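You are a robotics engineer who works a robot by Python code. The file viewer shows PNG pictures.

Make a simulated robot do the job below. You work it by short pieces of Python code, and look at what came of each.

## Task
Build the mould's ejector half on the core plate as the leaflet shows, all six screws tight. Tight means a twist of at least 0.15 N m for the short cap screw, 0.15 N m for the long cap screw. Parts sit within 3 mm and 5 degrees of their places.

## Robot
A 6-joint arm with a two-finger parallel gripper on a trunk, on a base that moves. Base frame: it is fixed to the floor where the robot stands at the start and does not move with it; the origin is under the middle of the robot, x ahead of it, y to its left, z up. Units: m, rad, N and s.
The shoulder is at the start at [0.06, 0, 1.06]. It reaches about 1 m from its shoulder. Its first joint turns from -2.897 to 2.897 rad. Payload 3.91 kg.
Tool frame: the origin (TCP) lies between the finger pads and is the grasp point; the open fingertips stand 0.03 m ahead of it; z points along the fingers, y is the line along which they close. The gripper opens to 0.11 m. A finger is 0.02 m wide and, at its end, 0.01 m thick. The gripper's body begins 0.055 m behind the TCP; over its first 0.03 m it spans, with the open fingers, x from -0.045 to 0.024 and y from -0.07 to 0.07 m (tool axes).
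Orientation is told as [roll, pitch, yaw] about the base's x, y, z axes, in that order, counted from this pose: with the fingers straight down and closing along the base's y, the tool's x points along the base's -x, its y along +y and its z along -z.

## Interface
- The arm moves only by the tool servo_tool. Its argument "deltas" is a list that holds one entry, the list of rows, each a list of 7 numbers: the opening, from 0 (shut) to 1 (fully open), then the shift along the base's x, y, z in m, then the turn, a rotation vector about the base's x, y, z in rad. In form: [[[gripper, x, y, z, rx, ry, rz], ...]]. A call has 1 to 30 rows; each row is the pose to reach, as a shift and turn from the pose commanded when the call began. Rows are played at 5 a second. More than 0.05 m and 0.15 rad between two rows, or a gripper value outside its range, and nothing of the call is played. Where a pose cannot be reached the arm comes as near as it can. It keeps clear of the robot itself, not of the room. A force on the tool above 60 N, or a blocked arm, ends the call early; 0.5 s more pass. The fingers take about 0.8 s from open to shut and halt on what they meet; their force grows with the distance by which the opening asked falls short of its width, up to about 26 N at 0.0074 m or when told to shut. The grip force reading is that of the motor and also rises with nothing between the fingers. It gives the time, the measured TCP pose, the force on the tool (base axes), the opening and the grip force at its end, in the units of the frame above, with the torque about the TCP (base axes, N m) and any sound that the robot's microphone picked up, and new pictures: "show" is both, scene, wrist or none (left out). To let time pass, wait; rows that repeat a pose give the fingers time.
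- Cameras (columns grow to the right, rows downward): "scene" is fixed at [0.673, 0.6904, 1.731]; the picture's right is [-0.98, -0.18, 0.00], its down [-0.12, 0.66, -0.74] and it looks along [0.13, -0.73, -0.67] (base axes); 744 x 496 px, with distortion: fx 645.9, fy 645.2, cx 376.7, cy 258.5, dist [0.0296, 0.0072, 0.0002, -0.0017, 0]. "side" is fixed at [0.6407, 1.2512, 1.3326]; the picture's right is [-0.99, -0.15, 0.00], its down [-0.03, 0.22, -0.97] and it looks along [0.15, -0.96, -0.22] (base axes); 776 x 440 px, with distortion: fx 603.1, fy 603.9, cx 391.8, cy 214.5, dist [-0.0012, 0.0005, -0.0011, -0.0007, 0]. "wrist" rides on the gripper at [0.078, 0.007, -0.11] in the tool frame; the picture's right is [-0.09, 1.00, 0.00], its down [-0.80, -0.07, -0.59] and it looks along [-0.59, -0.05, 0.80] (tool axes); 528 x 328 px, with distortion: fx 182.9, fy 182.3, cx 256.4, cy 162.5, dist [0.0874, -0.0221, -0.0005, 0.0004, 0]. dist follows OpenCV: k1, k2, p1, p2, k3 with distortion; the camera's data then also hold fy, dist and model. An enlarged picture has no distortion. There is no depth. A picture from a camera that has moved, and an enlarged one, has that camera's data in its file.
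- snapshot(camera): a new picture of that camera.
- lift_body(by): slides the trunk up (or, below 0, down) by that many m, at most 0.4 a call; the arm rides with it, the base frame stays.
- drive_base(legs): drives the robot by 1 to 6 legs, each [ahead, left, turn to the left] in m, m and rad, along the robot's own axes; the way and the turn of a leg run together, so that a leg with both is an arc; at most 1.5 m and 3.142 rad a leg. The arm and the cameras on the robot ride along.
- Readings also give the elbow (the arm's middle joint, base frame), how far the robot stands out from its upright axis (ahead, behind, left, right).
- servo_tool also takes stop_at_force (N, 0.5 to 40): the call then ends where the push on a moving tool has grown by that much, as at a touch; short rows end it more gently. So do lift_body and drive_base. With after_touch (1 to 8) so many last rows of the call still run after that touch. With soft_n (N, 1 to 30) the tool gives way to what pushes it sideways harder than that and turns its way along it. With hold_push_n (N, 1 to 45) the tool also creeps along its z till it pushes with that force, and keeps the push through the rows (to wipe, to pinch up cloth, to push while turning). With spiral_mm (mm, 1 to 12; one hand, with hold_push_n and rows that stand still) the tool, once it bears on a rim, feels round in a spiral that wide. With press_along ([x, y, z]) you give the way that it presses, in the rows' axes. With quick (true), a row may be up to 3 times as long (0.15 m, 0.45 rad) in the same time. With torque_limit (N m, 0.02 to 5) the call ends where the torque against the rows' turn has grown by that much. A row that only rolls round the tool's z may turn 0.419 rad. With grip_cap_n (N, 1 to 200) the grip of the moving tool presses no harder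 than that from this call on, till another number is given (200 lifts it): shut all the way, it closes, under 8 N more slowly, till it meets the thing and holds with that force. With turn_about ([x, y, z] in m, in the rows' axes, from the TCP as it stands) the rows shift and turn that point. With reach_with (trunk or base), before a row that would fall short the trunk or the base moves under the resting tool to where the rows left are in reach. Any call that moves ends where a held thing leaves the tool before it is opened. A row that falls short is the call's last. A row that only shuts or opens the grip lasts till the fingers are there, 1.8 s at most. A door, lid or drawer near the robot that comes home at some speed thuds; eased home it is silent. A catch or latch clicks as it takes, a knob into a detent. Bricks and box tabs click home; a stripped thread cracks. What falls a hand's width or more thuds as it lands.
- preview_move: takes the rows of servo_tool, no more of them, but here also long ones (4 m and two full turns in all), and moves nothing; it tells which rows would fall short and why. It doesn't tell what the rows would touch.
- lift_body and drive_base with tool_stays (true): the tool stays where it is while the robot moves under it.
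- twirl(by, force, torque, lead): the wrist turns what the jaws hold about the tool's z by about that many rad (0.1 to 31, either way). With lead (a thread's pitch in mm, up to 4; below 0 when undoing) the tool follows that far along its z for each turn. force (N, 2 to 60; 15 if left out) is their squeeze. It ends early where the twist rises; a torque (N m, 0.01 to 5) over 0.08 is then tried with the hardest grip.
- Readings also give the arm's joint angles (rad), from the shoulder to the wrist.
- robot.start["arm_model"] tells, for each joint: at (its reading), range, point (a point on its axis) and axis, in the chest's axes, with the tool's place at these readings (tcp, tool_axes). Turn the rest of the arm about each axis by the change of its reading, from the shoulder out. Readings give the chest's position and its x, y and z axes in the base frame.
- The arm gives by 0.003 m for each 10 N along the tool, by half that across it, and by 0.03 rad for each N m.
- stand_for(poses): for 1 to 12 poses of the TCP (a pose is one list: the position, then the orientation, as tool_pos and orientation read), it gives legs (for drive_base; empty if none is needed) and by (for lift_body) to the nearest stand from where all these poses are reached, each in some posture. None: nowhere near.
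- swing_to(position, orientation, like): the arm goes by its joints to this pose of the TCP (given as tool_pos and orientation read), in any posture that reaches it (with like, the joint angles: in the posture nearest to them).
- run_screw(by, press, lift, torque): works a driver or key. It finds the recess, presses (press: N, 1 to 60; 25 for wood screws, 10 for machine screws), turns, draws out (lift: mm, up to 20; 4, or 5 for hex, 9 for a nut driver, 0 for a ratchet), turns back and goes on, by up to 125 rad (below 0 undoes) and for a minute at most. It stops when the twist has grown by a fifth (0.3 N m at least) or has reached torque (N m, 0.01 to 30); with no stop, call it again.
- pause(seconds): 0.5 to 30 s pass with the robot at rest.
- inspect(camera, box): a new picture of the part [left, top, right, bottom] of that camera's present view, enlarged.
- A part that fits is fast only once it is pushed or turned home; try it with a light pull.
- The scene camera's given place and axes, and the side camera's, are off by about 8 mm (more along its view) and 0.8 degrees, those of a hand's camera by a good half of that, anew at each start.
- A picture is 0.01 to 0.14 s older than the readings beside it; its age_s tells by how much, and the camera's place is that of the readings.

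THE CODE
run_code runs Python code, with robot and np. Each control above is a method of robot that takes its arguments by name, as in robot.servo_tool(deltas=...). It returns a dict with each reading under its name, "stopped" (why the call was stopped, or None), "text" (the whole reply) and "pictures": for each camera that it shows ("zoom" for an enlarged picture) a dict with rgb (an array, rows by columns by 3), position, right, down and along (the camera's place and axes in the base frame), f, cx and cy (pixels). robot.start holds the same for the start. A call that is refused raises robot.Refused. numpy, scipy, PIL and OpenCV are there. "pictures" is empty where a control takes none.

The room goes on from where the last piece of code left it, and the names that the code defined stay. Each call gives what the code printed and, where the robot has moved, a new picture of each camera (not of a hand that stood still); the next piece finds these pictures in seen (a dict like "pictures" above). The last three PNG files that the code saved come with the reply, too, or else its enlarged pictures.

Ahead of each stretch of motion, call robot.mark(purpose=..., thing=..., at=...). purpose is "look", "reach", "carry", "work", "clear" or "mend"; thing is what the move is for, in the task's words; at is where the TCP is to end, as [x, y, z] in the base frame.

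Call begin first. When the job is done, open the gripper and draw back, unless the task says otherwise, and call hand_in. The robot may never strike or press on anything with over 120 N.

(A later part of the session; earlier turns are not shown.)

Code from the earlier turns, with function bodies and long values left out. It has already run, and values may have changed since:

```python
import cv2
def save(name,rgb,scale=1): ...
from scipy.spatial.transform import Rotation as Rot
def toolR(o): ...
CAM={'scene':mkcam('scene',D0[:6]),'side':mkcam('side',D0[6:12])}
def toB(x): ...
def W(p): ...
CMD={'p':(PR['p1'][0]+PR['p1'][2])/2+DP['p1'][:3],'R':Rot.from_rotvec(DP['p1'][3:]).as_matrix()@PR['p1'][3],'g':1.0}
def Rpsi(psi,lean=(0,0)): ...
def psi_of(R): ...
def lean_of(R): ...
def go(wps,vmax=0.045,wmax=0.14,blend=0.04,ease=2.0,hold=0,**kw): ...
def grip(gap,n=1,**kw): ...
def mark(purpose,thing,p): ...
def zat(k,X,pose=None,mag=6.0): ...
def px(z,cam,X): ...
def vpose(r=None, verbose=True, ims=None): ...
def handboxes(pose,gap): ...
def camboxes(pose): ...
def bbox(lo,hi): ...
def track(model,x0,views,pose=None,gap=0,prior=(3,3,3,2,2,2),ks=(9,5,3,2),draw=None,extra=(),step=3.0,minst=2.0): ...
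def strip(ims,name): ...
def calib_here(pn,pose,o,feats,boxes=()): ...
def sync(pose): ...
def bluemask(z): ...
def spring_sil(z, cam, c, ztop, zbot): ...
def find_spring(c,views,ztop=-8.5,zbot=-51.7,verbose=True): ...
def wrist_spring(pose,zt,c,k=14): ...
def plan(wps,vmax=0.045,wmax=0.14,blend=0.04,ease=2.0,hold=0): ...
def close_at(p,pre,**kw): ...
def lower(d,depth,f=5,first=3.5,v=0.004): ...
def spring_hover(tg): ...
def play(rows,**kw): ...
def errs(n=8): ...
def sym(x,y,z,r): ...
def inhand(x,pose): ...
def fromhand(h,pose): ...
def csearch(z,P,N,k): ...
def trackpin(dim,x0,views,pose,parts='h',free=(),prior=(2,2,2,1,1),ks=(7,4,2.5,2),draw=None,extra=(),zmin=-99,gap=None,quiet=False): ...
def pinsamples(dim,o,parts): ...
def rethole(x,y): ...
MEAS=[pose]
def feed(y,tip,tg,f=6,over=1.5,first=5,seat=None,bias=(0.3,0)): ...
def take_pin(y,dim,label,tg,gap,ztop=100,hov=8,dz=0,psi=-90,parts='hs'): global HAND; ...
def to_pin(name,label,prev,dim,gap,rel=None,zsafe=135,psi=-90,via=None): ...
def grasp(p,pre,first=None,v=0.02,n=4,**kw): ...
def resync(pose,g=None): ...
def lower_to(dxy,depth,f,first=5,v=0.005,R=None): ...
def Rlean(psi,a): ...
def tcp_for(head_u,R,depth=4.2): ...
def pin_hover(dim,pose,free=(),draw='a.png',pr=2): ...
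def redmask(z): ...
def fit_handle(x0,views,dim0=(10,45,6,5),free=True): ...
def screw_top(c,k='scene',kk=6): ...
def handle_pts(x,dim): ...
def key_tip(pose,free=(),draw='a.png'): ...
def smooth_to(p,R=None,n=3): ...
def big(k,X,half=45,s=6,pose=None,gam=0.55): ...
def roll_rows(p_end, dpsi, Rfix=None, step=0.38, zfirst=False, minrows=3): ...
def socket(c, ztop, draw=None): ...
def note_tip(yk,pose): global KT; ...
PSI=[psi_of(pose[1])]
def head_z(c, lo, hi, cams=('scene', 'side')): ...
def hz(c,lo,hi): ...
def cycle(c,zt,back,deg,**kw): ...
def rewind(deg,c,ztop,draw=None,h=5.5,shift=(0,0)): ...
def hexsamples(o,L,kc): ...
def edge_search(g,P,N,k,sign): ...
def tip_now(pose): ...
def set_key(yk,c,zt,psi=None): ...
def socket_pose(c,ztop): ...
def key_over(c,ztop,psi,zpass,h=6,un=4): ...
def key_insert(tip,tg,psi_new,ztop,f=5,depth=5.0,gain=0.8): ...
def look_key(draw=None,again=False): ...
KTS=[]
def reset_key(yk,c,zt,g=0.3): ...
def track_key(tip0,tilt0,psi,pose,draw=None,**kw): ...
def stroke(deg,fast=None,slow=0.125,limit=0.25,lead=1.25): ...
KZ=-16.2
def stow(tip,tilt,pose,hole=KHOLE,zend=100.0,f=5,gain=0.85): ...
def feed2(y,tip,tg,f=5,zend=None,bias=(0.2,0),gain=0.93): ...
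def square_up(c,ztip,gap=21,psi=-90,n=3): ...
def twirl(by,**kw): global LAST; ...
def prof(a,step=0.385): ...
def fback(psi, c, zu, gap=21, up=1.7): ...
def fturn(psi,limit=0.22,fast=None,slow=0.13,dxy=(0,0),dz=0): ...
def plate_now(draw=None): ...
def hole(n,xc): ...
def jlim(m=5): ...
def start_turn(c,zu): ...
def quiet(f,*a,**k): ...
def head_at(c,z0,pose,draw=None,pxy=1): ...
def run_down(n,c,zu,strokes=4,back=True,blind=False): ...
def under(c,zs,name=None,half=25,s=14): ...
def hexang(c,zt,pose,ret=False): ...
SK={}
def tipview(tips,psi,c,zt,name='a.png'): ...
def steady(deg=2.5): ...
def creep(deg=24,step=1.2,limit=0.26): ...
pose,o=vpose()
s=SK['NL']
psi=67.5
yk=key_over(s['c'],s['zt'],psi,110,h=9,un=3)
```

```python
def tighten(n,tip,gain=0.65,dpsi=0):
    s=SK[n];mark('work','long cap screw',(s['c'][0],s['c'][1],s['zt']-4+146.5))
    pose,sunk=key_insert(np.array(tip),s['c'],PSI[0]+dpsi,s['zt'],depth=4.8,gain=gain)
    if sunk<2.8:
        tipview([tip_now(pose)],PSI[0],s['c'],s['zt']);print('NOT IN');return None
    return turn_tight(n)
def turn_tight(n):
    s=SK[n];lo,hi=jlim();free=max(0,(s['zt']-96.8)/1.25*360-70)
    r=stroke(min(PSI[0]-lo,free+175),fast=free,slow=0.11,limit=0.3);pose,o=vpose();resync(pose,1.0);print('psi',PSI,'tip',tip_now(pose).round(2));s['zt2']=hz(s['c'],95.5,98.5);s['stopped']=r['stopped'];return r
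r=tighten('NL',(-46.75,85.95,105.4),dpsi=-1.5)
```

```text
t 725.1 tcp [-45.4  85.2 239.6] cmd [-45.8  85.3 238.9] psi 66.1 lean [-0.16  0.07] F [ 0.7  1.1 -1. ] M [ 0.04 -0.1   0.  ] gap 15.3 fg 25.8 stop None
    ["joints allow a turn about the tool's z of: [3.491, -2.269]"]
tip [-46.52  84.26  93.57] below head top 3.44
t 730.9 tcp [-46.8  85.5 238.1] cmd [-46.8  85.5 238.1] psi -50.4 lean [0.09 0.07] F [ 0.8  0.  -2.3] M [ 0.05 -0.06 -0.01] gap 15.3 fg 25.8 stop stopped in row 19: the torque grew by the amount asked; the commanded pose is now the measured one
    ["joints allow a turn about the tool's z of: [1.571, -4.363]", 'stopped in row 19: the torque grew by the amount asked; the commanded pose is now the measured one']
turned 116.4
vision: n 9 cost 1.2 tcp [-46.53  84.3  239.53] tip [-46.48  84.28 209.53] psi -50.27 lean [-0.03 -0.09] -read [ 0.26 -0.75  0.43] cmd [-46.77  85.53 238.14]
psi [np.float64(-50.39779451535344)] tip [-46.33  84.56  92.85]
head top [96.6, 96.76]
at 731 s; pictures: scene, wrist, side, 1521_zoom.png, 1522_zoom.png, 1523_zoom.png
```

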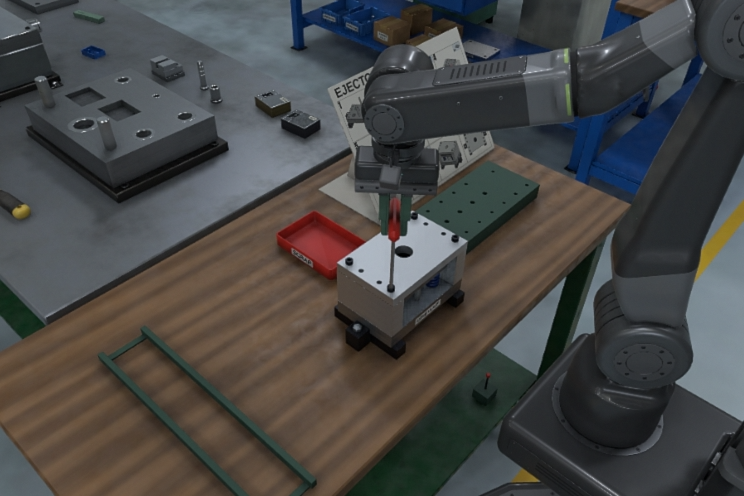

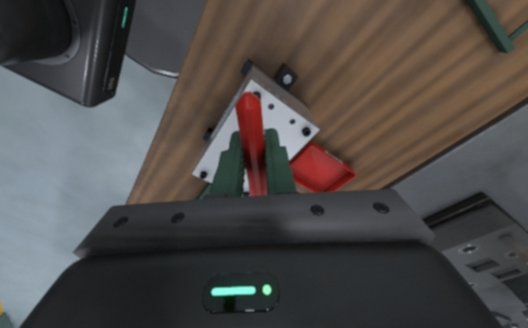

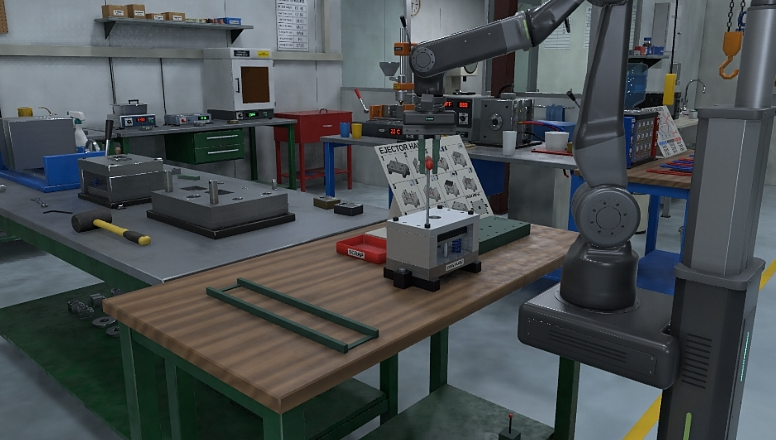

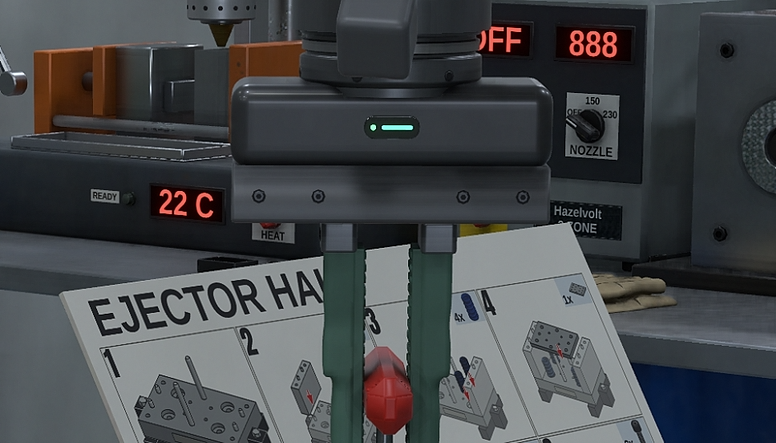

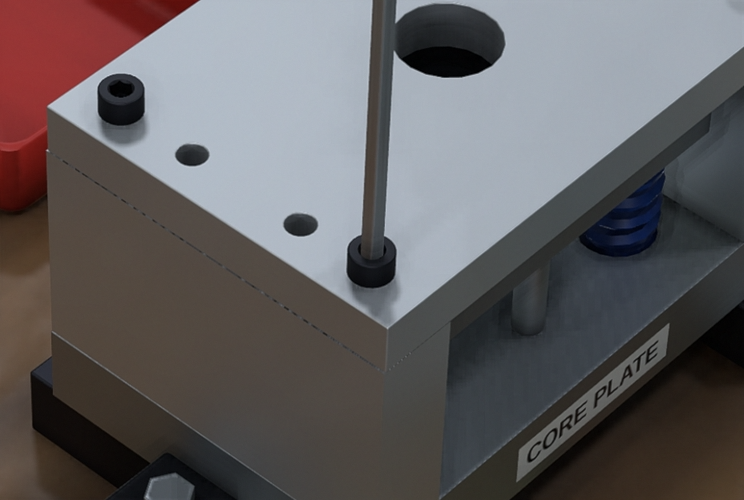

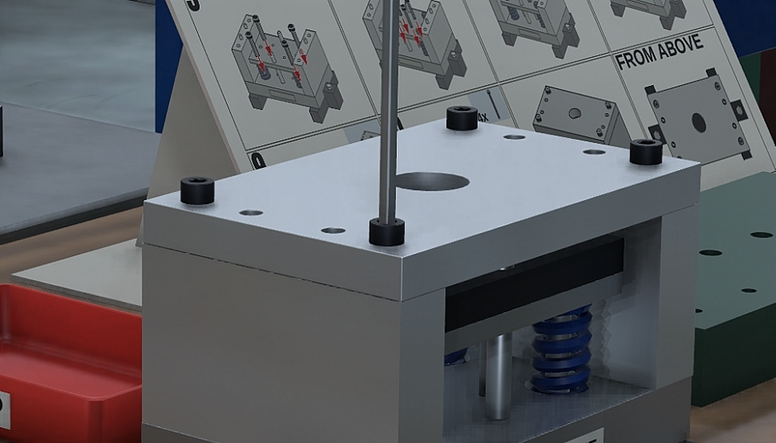

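```python
s=SK['FL'];cc,ang=socket_pose(s['c'],s['zt']);psi=ang+60-2;mark('carry','hex key',(s['c'][0],s['c'][1],s['zt']-4+146.5))
yk=key_over(s['c'],s['zt'],psi,110,h=9,un=0)
tipview([yk[:3]],PSI[0],s['c'],s['zt']+0,'b.png')
```

```text
socket centre [46.04 84.6 ] corner angle 23.6 amp 11.8
t 733.9 tcp [ 46.9  85.7 252.1] cmd [ 45.9  85.1 252.9] psi 82.1 lean [ 0.27 -0.15] F [-0.2 -0.7  0.1] M [-0.04  0.04  0.02] gap 15.3 fg 25.8 stop None
    ["joints allow a turn about the tool's z of: [4.014, -1.92]"]
key tip [ 45.55  86.12 105.49   0.47   0.35] pred [ 46.88  85.27 105.69] inl 0.94
tip in hand [ -0.16   1.09 146.76] [  0.21   0.2  146.64]
at 734 s; pictures: scene, wrist, side, a.png, b.png
```

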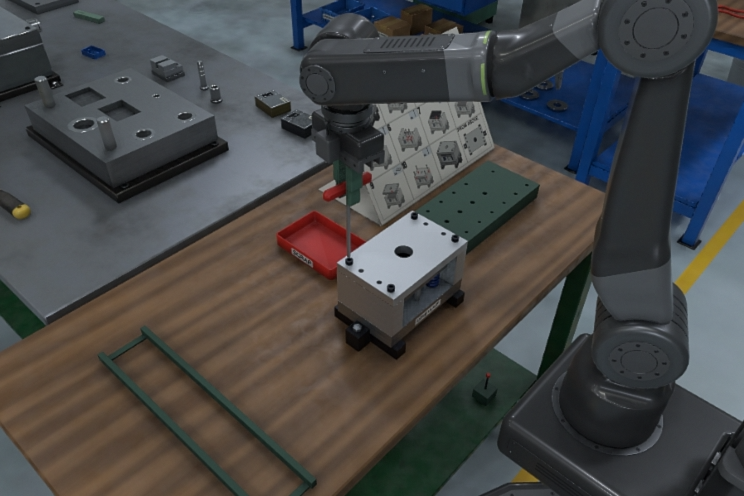

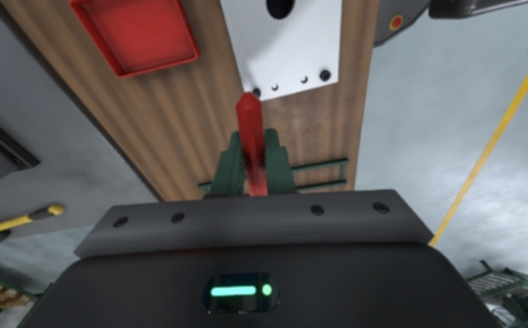

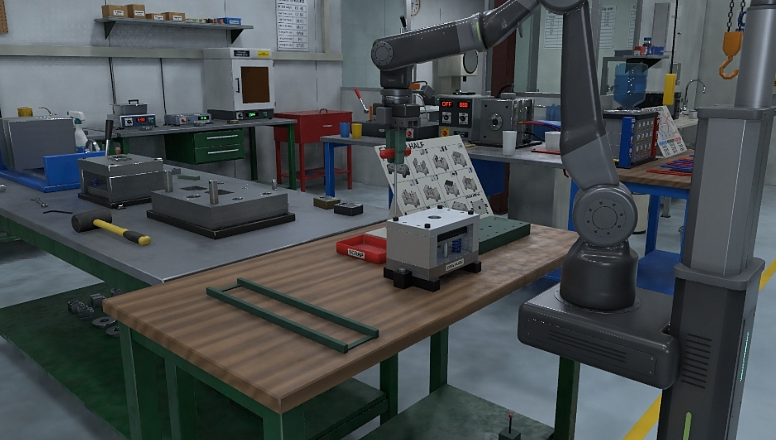

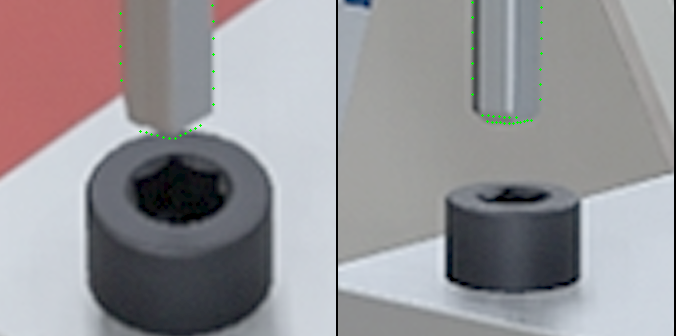

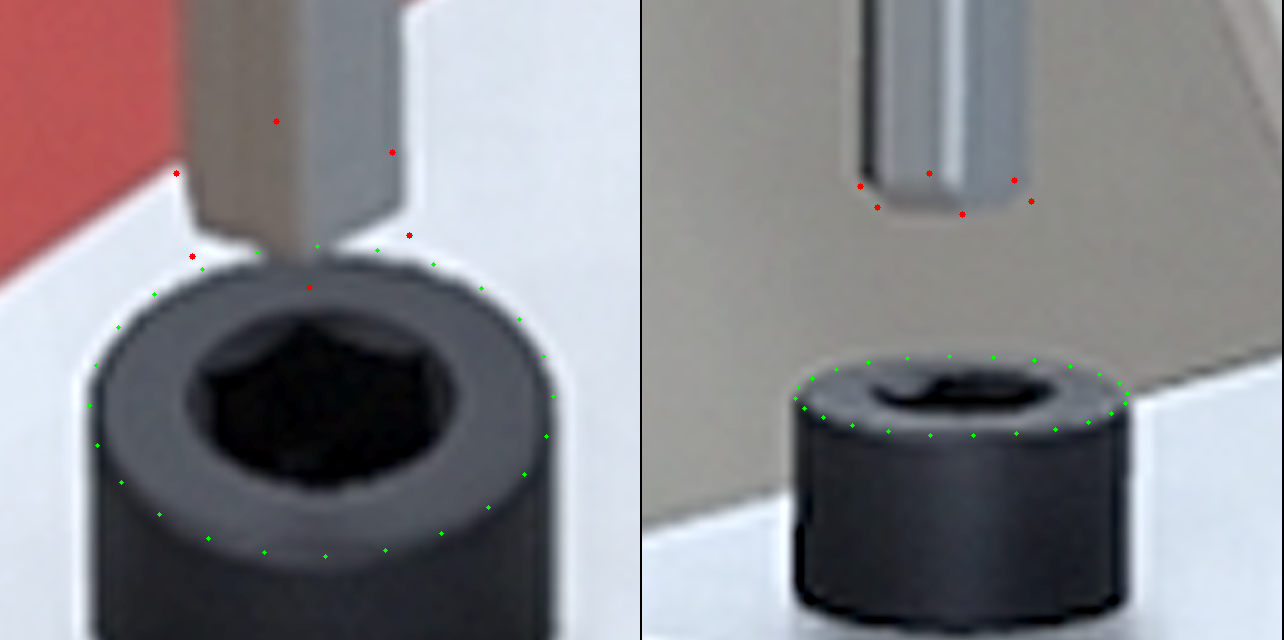

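```python
pose=MEAS[0];tip=np.array([46.5,85.3,105.55]);KTS[-1]=pose[1].T@(W(tip)-pose[0]);KT=np.mean(KTS,0);print(KTS[-1]*1e3,KT*1e3)
r=tighten('FL',tip,gain=0.7)
```

```text
[  0.372    0.2222 146.7333] [  0.3463   0.024  146.6534]
t 735.2 tcp [ 46.9  85.2 238.8] cmd [ 46.   84.7 239.3] psi 81.9 lean [ 0. -0.] F [ 0.2  0.1 -1.5] M [-0.05  0.06  0.  ] gap 15.3 fg 25.8 stop None
    ["joints allow a turn about the tool's z of: [4.014, -1.92]"]
tip [45.88 84.82 93.35] below head top 3.93
t 741.6 tcp [ 45.5  85.2 238.1] cmd [ 45.5  85.2 238.1] psi -88.9 lean [0.11 0.17] F [-0.3  0.4 -1.9] M [0.03 0.02 0.  ] gap 15.3 fg 25.7 stop stopped in row 21: the torque grew by the amount asked; the commanded pose is now the measured one
    ["joints allow a turn about the tool's z of: [1.047, -4.887]", 'stopped in row 21: the torque grew by the amount asked; the commanded pose is now the measured one']
turned 170.5
vision: n 10 cost 2.2 tcp [ 46.08  84.4  239.45] tip [ 45.97  84.41 209.45] psi -88.83 lean [0.03 0.2 ] -read [ 0.34 -0.08  1.01] cmd [ 45.48  85.18 238.14]
psi [np.float64(-88.90021457266552)] tip [45.79 84.84 92.71]
head top [96.6, 96.86]
at 742 s; pictures: scene, wrist, side, 1544_zoom.png, 1545_zoom.png, 1546_zoom.png
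```

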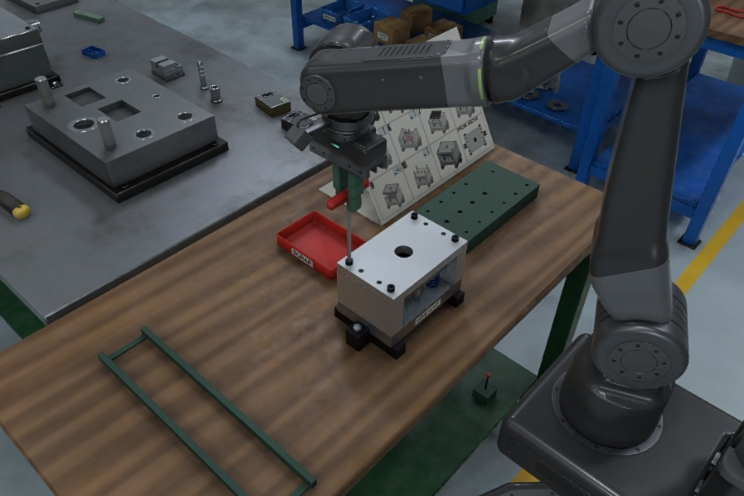

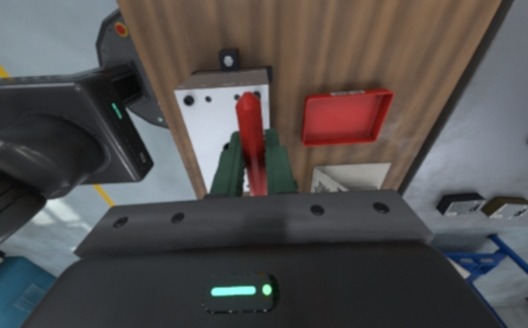

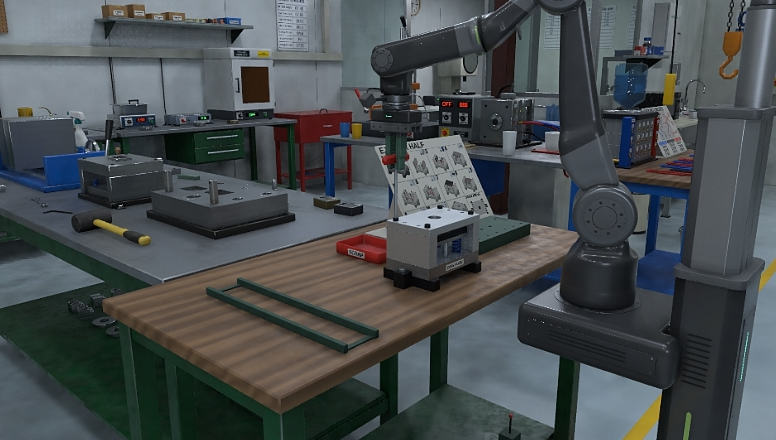

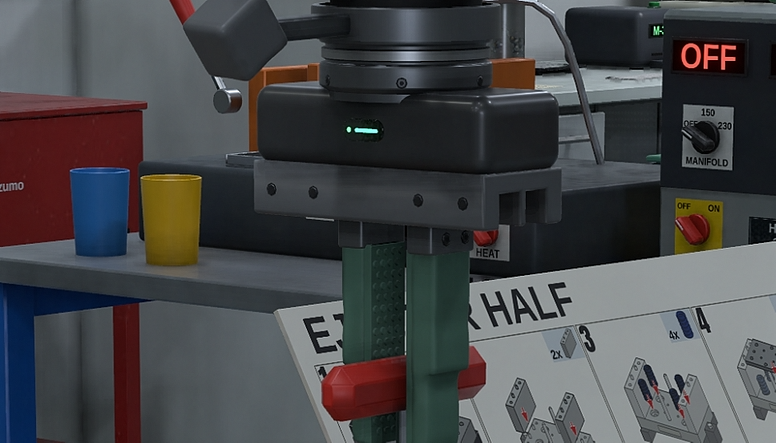

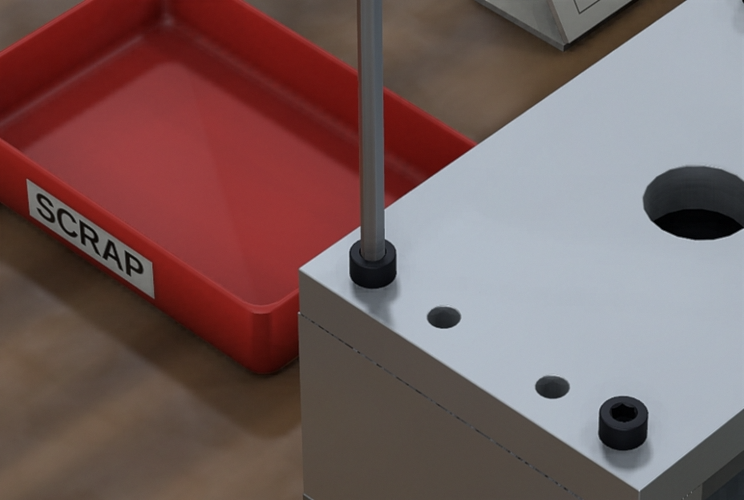

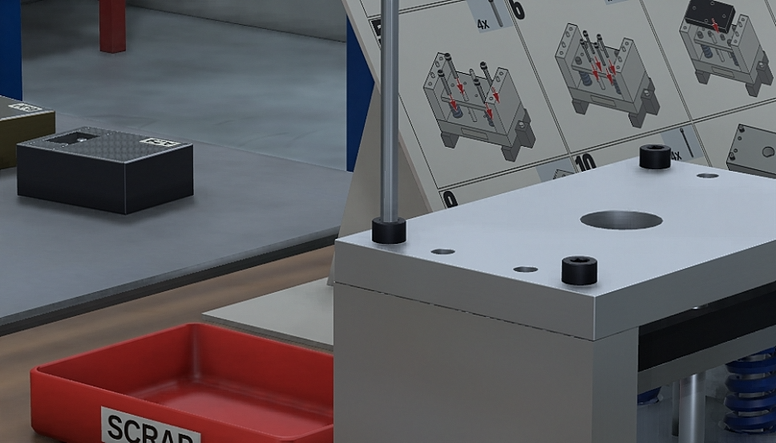

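```python
s=SK['NR'];cc,ang=socket_pose(s['c'],s['zt']);psi=ang-60-1.5;mark('carry','hex key',(s['c'][0],s['c'][1],s['zt']-4+146.5))
yk=key_over(s['c'],s['zt'],psi,110,h=9,un=0)
tipview([yk[:3]],PSI[0],s['c'],s['zt']+0,'b.png')
```

```text
socket centre [-46.12 -84.92] corner angle 28.9 amp 8.0
t 744.9 tcp [-46.1 -84.6 251.1] cmd [-46.1 -84.8 252.5] psi -32.0 lean [0.12 0.19] F [ 0.  -0.8 -0.5] M [-0.02 -0.    0.  ] gap 15.3 fg 26.5 stop None
    ["joints allow a turn about the tool's z of: [2.269, -3.491]"]
key tip [-47.06 -83.92 105.16  -0.03  -0.1 ] pred [-46.77 -85.09 105.01] inl 0.95
tip in hand [  1.05   0.79 146.53] [  0.49   0.18 146.63]
at 745 s; pictures: scene, wrist, side, a.png, b.png
```

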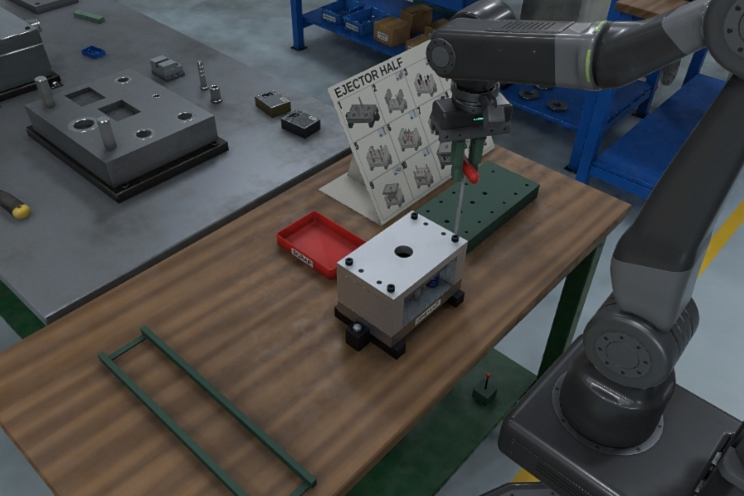

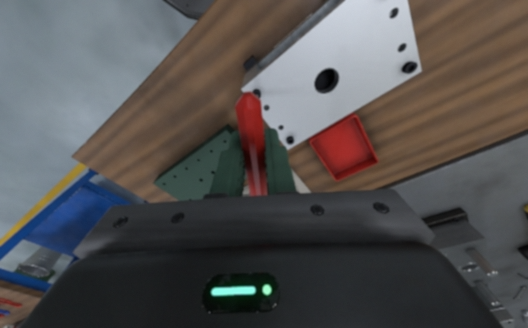

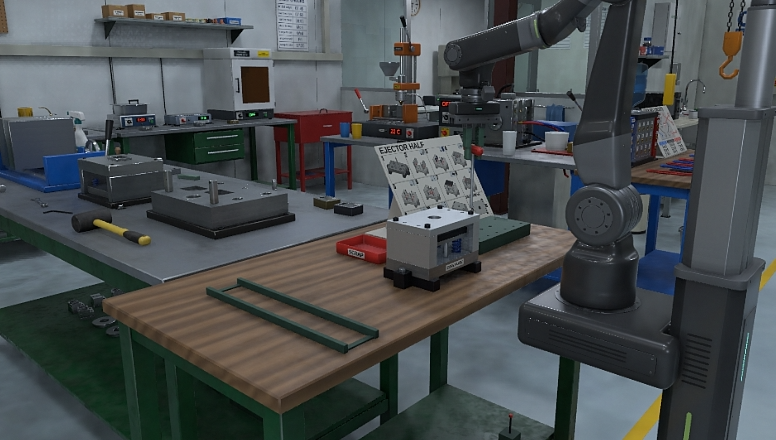

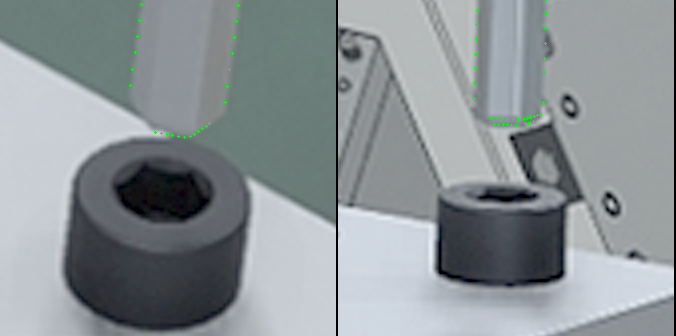

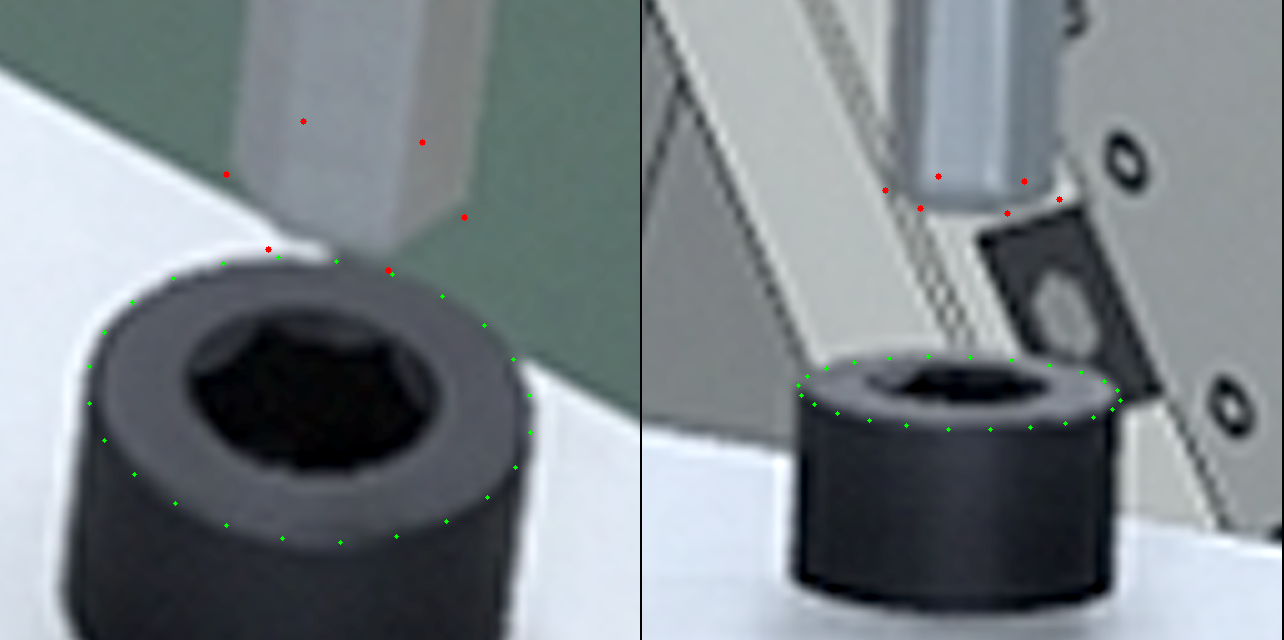

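```python
pose=MEAS[0];tip=np.array([-46.8,-84.65,105.15]);KTS[-1]=pose[1].T@(W(tip)-pose[0]);KT=np.mean(KTS,0);print(KTS[-1]*1e3,KT*1e3)
SK['NR']['c']=np.array([-46.25,-84.7])
r=tighten('NR',tip,gain=0.75)
```

```text
[  0.5986   0.3795 146.5108] [  0.4094   0.1128 146.6177]
t 746.4 tcp [-46.4 -83.6 238. ] cmd [-45.9 -85.3 238.7] psi -32.0 lean [0.22 0.13] F [-0.6 -0.   1.2] M [ 0.01  0.04 -0.03] gap 15.3 fg 26.0 stop None
    ["joints allow a turn about the tool's z of: [2.269, -3.491]"]
tip [-46.52 -84.43  92.69] below head top 4.14
t 750.9 tcp [-45.4 -84.7 238.8] cmd [-45.4 -84.7 238.8] psi -100.3 lean [-0.06  0.3 ] F [-0.1  0.8  0.4] M [0.02 0.01 0.05] gap 15.3 fg 26.1 stop stopped in row 12: the torque grew by the amount asked; the commanded pose is now the measured one
    ["joints allow a turn about the tool's z of: [1.222, -4.712]", 'stopped in row 12: the torque grew by the amount asked; the commanded pose is now the measured one']
turned 67.7
vision: n 10 cost 1.1 tcp [-46.02 -84.86 239.23] tip [-46.13 -84.92 209.23] psi -100.26 lean [-0.12  0.2 ] -read [-0.39 -0.24  0.47] cmd [-45.44 -84.7  238.84]
psi [np.float64(-100.30299143343596)] tip [-46.06 -84.64  92.72]
head top [96.58, 96.92]
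at 751 s; pictures: scene, wrist, side, 1567_zoom.png, 1568_zoom.png, 1569_zoom.png
```

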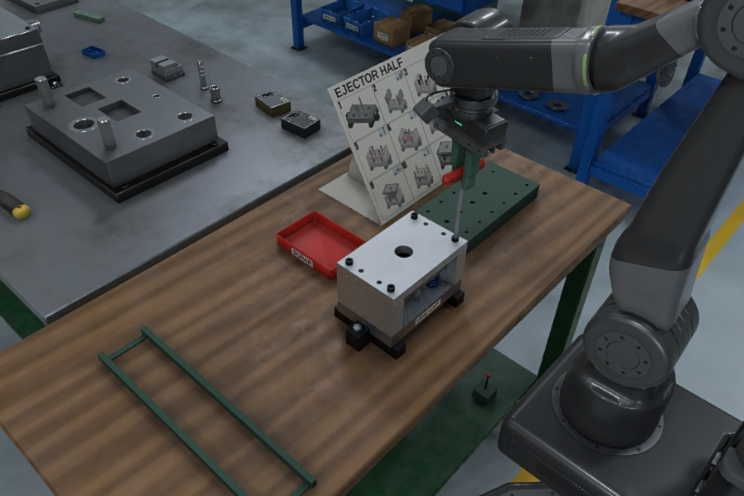

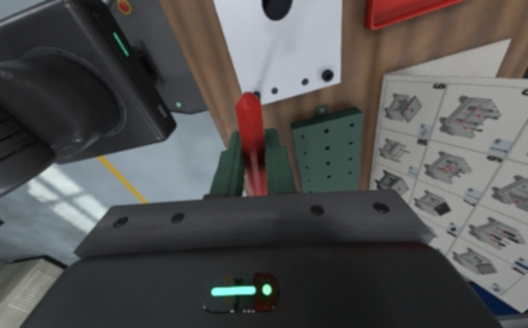

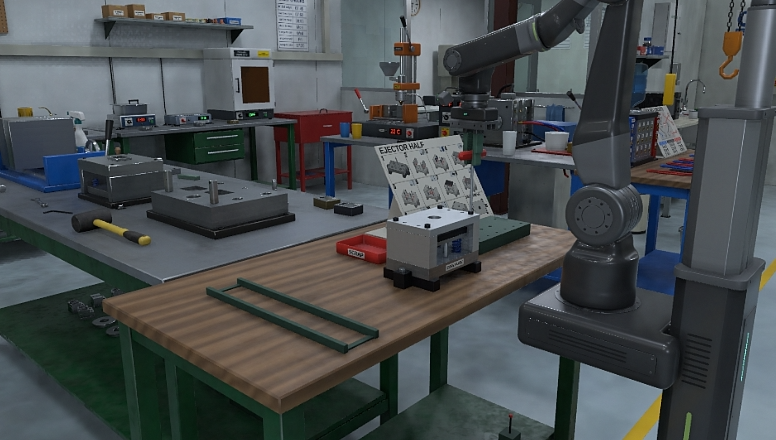

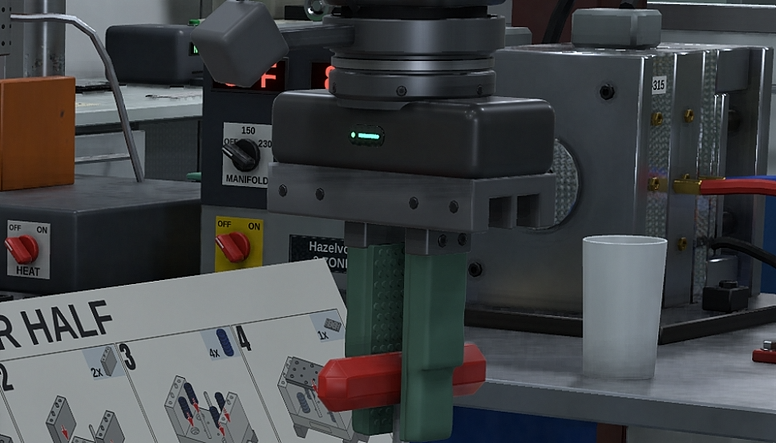

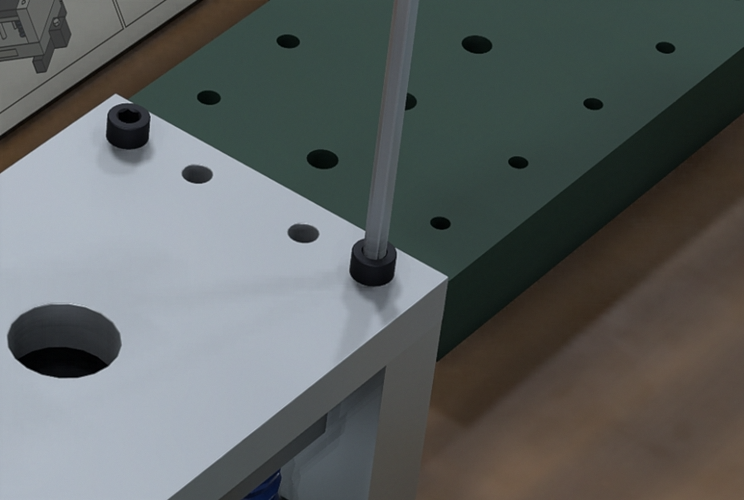

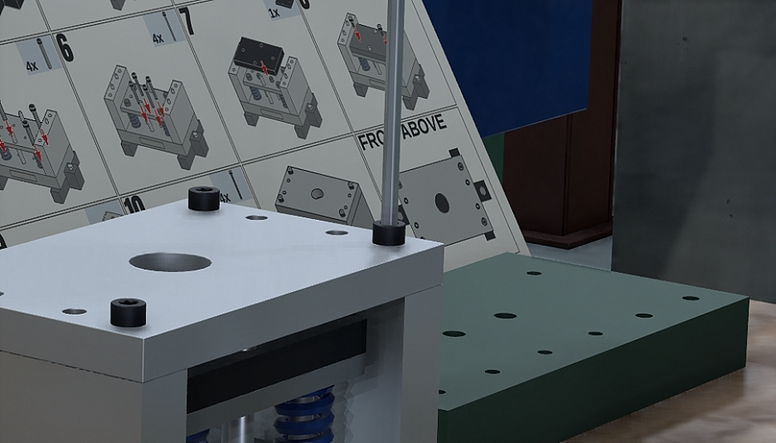

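```python
KHOLE=np.array([104.95,-445.6]);c=toB(CMD['p']);Rn=Rpsi(0)
p1=toB(W((KHOLE[0]-0.8,KHOLE[1]+1.5,KZ+7))-Rn@KT);print(p1)
mark('carry','hex key',(p1[0]+.8,p1[1]-1.5,100.6))
wp=[((c[0],c[1],268),None,None),((p1[0],p1[1],195),0,None),(p1,0,None)]
rows=plan(wp,blend=[0.016,0.04],ease=2.5);print(len(rows));print(np.round([toB(CMD['p']+np.array(r[1:4]))-[0,0,146.6] for r in rows],0).tolist())
play(rows);PSI[0]=0.0
yk=look_key('a.png');pose=MEAS[0]
m=W((105,-446,-11));ims=[]
for k in('scene','side'):
    z=zat(k,m);c=px(z,CAM[k],m);s_=10;half=35
    M=np.array([[s_,0,half*s_-c[0]*s_],[0,s_,half*s_-c[1]*s_]],float)
    im=cv2.warpAffine(z['rgb'],M,(2*half*s_,2*half*s_),flags=cv2.INTER_CUBIC).astype(float);lo,hi=np.percentile(im,[3,99.5]);im=np.clip((im-lo)/(hi-lo)*255,0,255).astype(np.uint8)
    for cc,r_,col in((yk[:3],3.46,(255,0,0)),(np.r_[KHOLE,KZ],3.7,(0,255,0))):
        P=px(z,CAM[k],np.array([W(cc+r_*np.array([np.cos(a),np.sin(a),0])) for a in np.radians(np.arange(0,360,60 if r_<3.5 else 20))]))
        for a in (P-c+half)*s_:cv2.circle(im,(int(a[0]),int(a[1])),3,col,-1)
    ims.append(im)
strip(ims,'a.png');print(yk,toB(pose[0]),lean_of(pose[1]))
```

```text
[ 104.5594 -444.2128  137.4177]
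19
[[-46.0, -85.0, 101.0], [-46.0, -85.0, 111.0], [-44.0, -89.0, 117.0], [-41.0, -97.0, 119.0], [-31.0, -120.0, 114.0], [-20.0, -148.0, 109.0], [-8.0, -176.0, 103.0], [4.0, -205.0, 97.0], [16.0, -233.0, 91.0], [28.0, -262.0, 85.0], [40.0, -290.0, 80.0], [52.0, -318.0, 74.0], [64.0, -347.0, 68.0], [76.0, -375.0, 62.0], [88.0, -404.0, 57.0], [99.0, -430.0, 45.0], [104.0, -443.0, 22.0], [105.0, -444.0, -0.0], [105.0, -444.0, -9.0]]
t 755.7 tcp [ 103.7 -444.   138. ] cmd [ 104.6 -444.2  137.4] psi 0.0 lean [-0.29 -0.29] F [ 0.6 -0.3 -1. ] M [-0.02 -0.   -0.01] gap 15.3 fg 25.9 stop None
    ["joints allow a turn about the tool's z of: [3.491, -2.269]"]
key tip [ 104.65 -446.92   -9.36   -0.45   -0.11] pred [ 103.74 -444.36   -8.61] inl 0.97
tip in hand [ -0.3   -2.1  147.26] [  0.29  -0.26 146.73]
[ 104.4573 -446.5743   -9.2485   -0.45     -0.1149] [ 103.3711 -444.053   138.0056] [-0.1657 -0.3054]
at 756 s; pictures: scene, wrist, side, a.png
```

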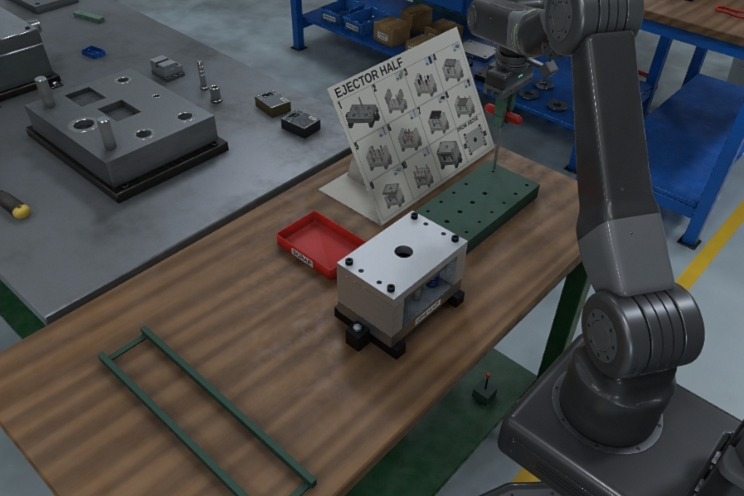

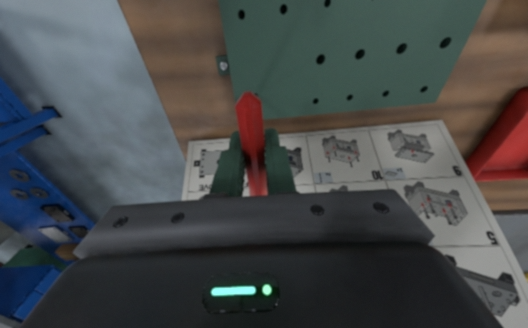

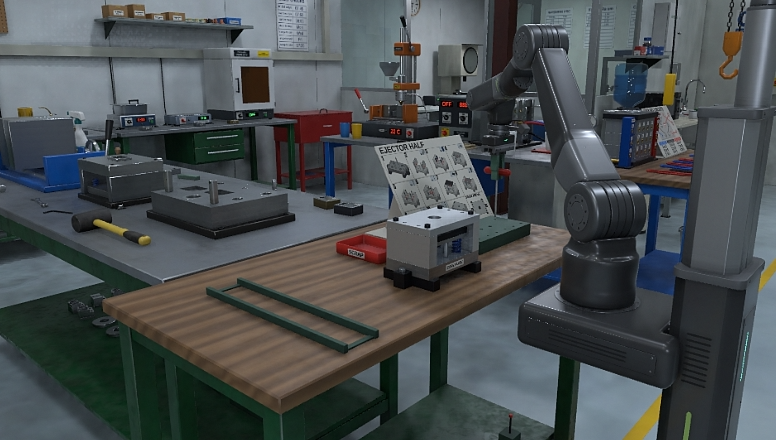

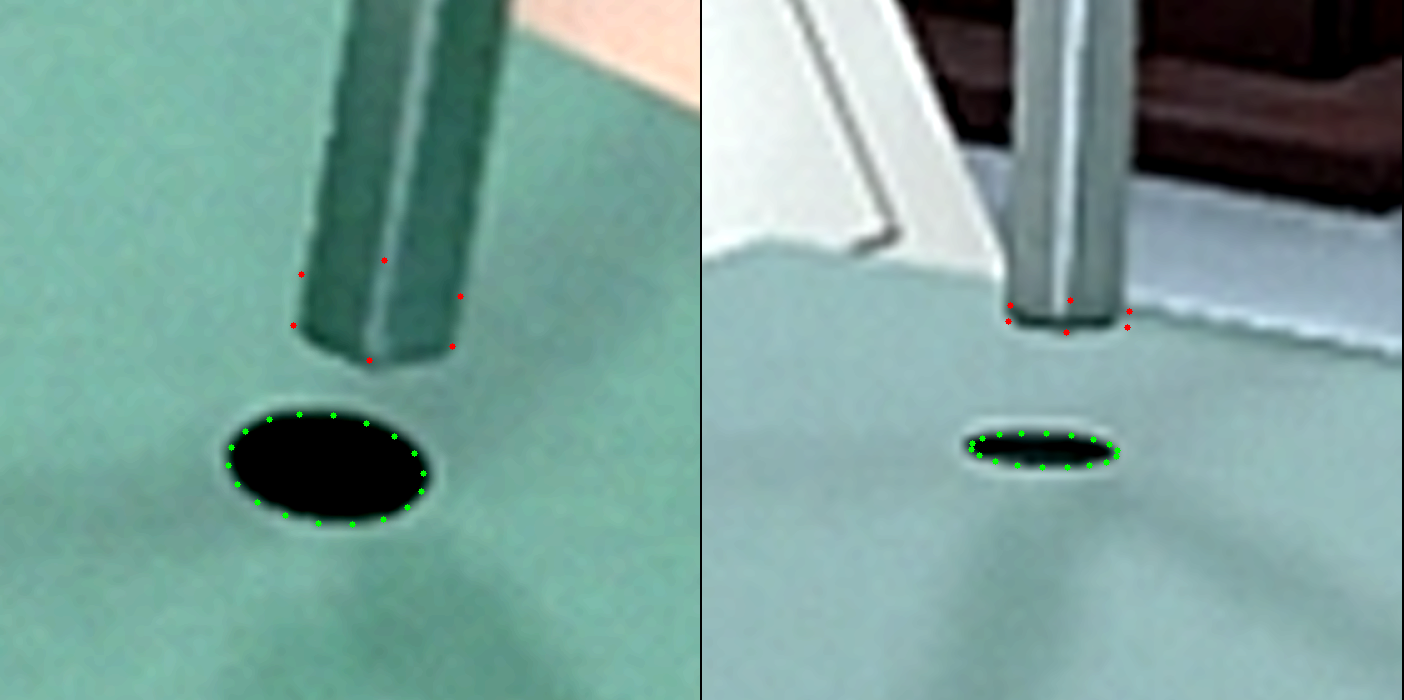

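```python
pose=stow(np.array([104.0,-445.65,-9.2]),(0,0),pose,hole=np.array([105.0,-445.75]),zend=100.6,f=6,gain=0.75)
strip([big('scene',W((105,-445.5,-12)),half=50,s=6),big('side',W((105,-445.5,-12)),half=50,s=6)],'a.png')
```

```text
t 758.2 tcp [ 105.  -444.7  100.3] cmd [ 104.3 -444.2  100.5] psi -0.0 lean [-0.17  0.23] F [-1.4  0.3  1.6] M [-0.03  0.16  0.01] gap 15.3 fg 25.8 stop None
    ["joints allow a turn about the tool's z of: [3.491, -2.269]"]
vision: n 9 cost 3.5 tcp [ 106.09 -445.3   100.98] tip [ 106.05 -445.37   70.98] psi -0.08 lean [-0.15  0.08] -read [ 0.59 -0.27  0.68] cmd [ 104.3  -444.15  100.51]
tip [ 106.2  -447.77  -46.28]
at 758 s; pictures: scene, wrist, side, a.png
```

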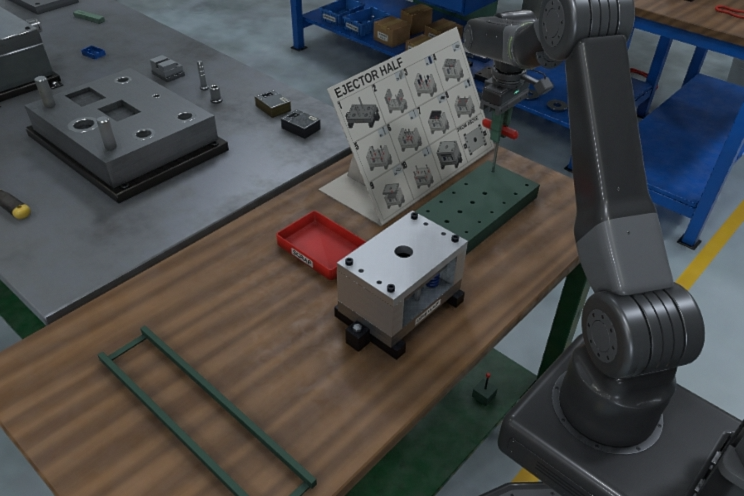

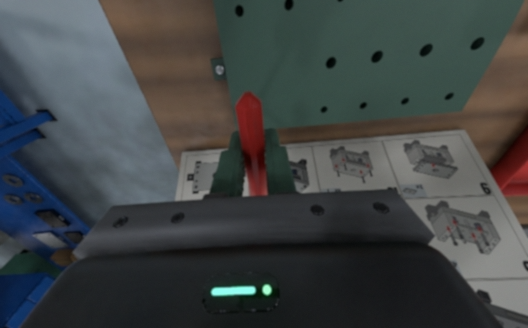

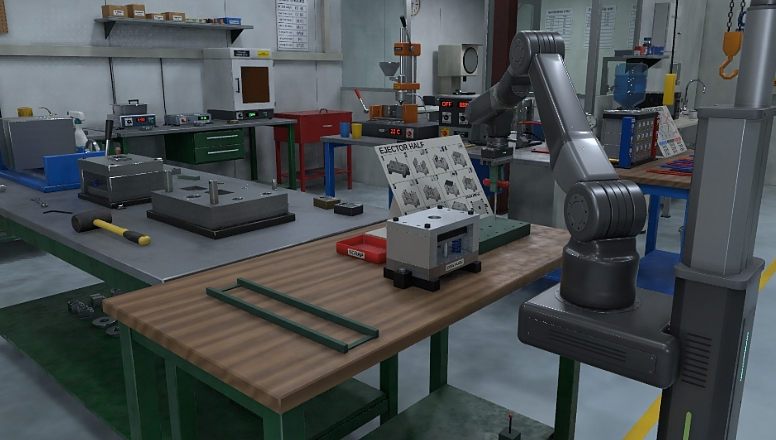

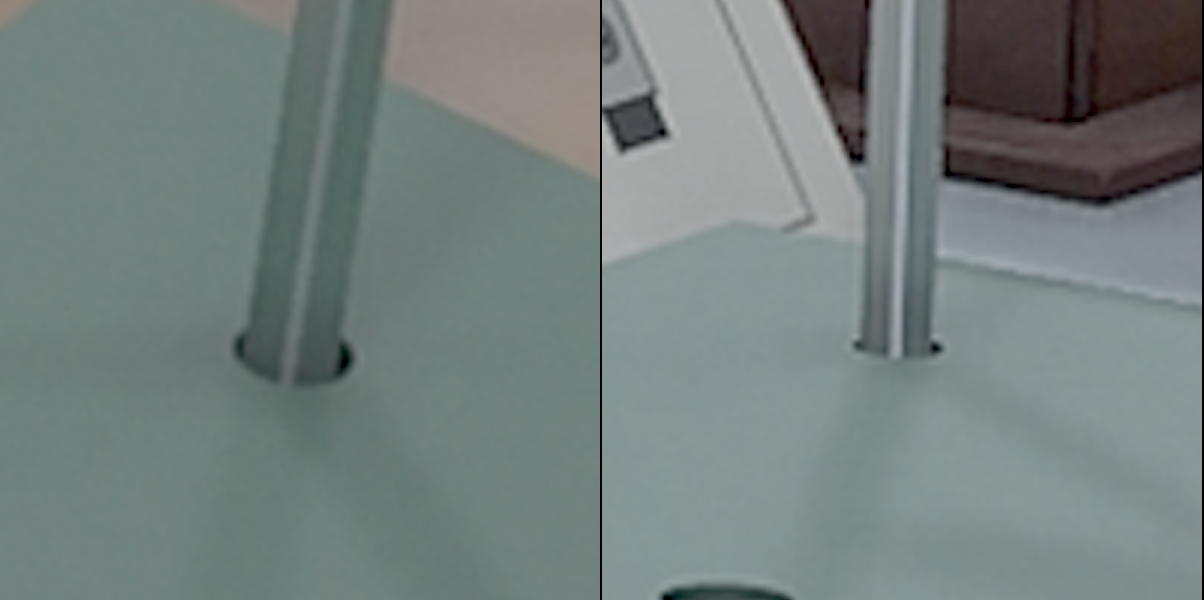

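```python
c=toB(CMD['p']);mark('clear','hex key',(70,-440,250));grip(36)
go([((c[0],c[1],170),None,50),((70,-440,250),None,110)],blend=0.025,ease=2.5,hold=1)
pose,o=vpose();resync(pose)
xc=plate_now()
for n in('FR','NL','FL','NR'):yh=head_at(SK[n]['c'],89.2,pose)
m=W((0,0,35));save('a.png',zat('scene',m,mag=3.6)['rgb'],2);save('b.png',zat('side',m,mag=4.6)['rgb'],2)
s0=robot.start['pictures']['scene']['rgb'];s1=robot.snapshot(camera='scene')['pictures']['scene']['rgb'];strip([s0,s1],'c.png')
```

```text
t 759.1 tcp [ 105.2 -443.6   99.8] cmd [ 106.1 -445.3  101. ] psi -0.0 lean [ 0.23 -0.11] F [-0.5 -0.2  0. ] M [ 0.    0.   -0.03] gap 36.7 fg 0.1 stop None
    ['mean force: [-0.43, 0.52, 1.05]', "joints allow a turn about the tool's z of: [3.491, -2.269]"]
t 760.7 tcp [  67.5 -439.5  249.8] cmd [  70. -440.  250.] psi 0.0 lean [-0.06  0.06] F [ 0.7 -0.2 -0.1] M [ 0.04  0.03 -0.02] gap 109.8 fg 0.1 stop None
    ["joints allow a turn about the tool's z of: [3.491, -2.269]"]
vision: n 7 cost 1.4 tcp [  67.23 -440.    249.57] tip [  67.24 -439.98  219.57] psi -0.12 lean [ 0.04 -0.03] -read [ 0.17 -0.3   0.27] cmd [  70. -440.  250.]
track [-0.58 -0.52 72.41 -0.03 -0.08 -0.09] sd [0.02 0.03 0.02 0.01 0.01 0.02] n [456, 465] inl 0.91
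pin [ 45.93 -84.59  89.24  -0.09  -0.07] sd [0.09 0.12 0.08 0.19 0.19] dim [ 6.4  7.6  3.9 95. ] tip [ 46.05 -84.73  -5.76] n [38, 38, 0] inl 0.91
head proud by 0.34
pin [-46.32  84.77  89.32  -0.17  -0.13] sd [0.08 0.1  0.09 0.19 0.19] dim [ 6.4  7.6  3.9 95. ] tip [-46.11  84.49  -5.68] n [38, 38, 0] inl 0.8
head proud by 0.42
pin [45.9  84.76 89.31 -0.02 -0.05] sd [0.09 0.09 0.07 0.19 0.19] dim [ 6.4  7.6  3.9 95. ] tip [45.98 84.73 -5.69] n [38, 38, 0] inl 0.8
head proud by 0.41
pin [-46.28 -84.59  89.22  -0.07  -0.03] sd [0.08 0.12 0.08 0.19 0.19] dim [ 6.4  7.6  3.9 95. ] tip [-46.23 -84.71  -5.78] n [38, 38, 0] inl 0.83
head proud by 0.32
at 761 s; pictures: scene, wrist, side, a.png, b.png, c.png
```

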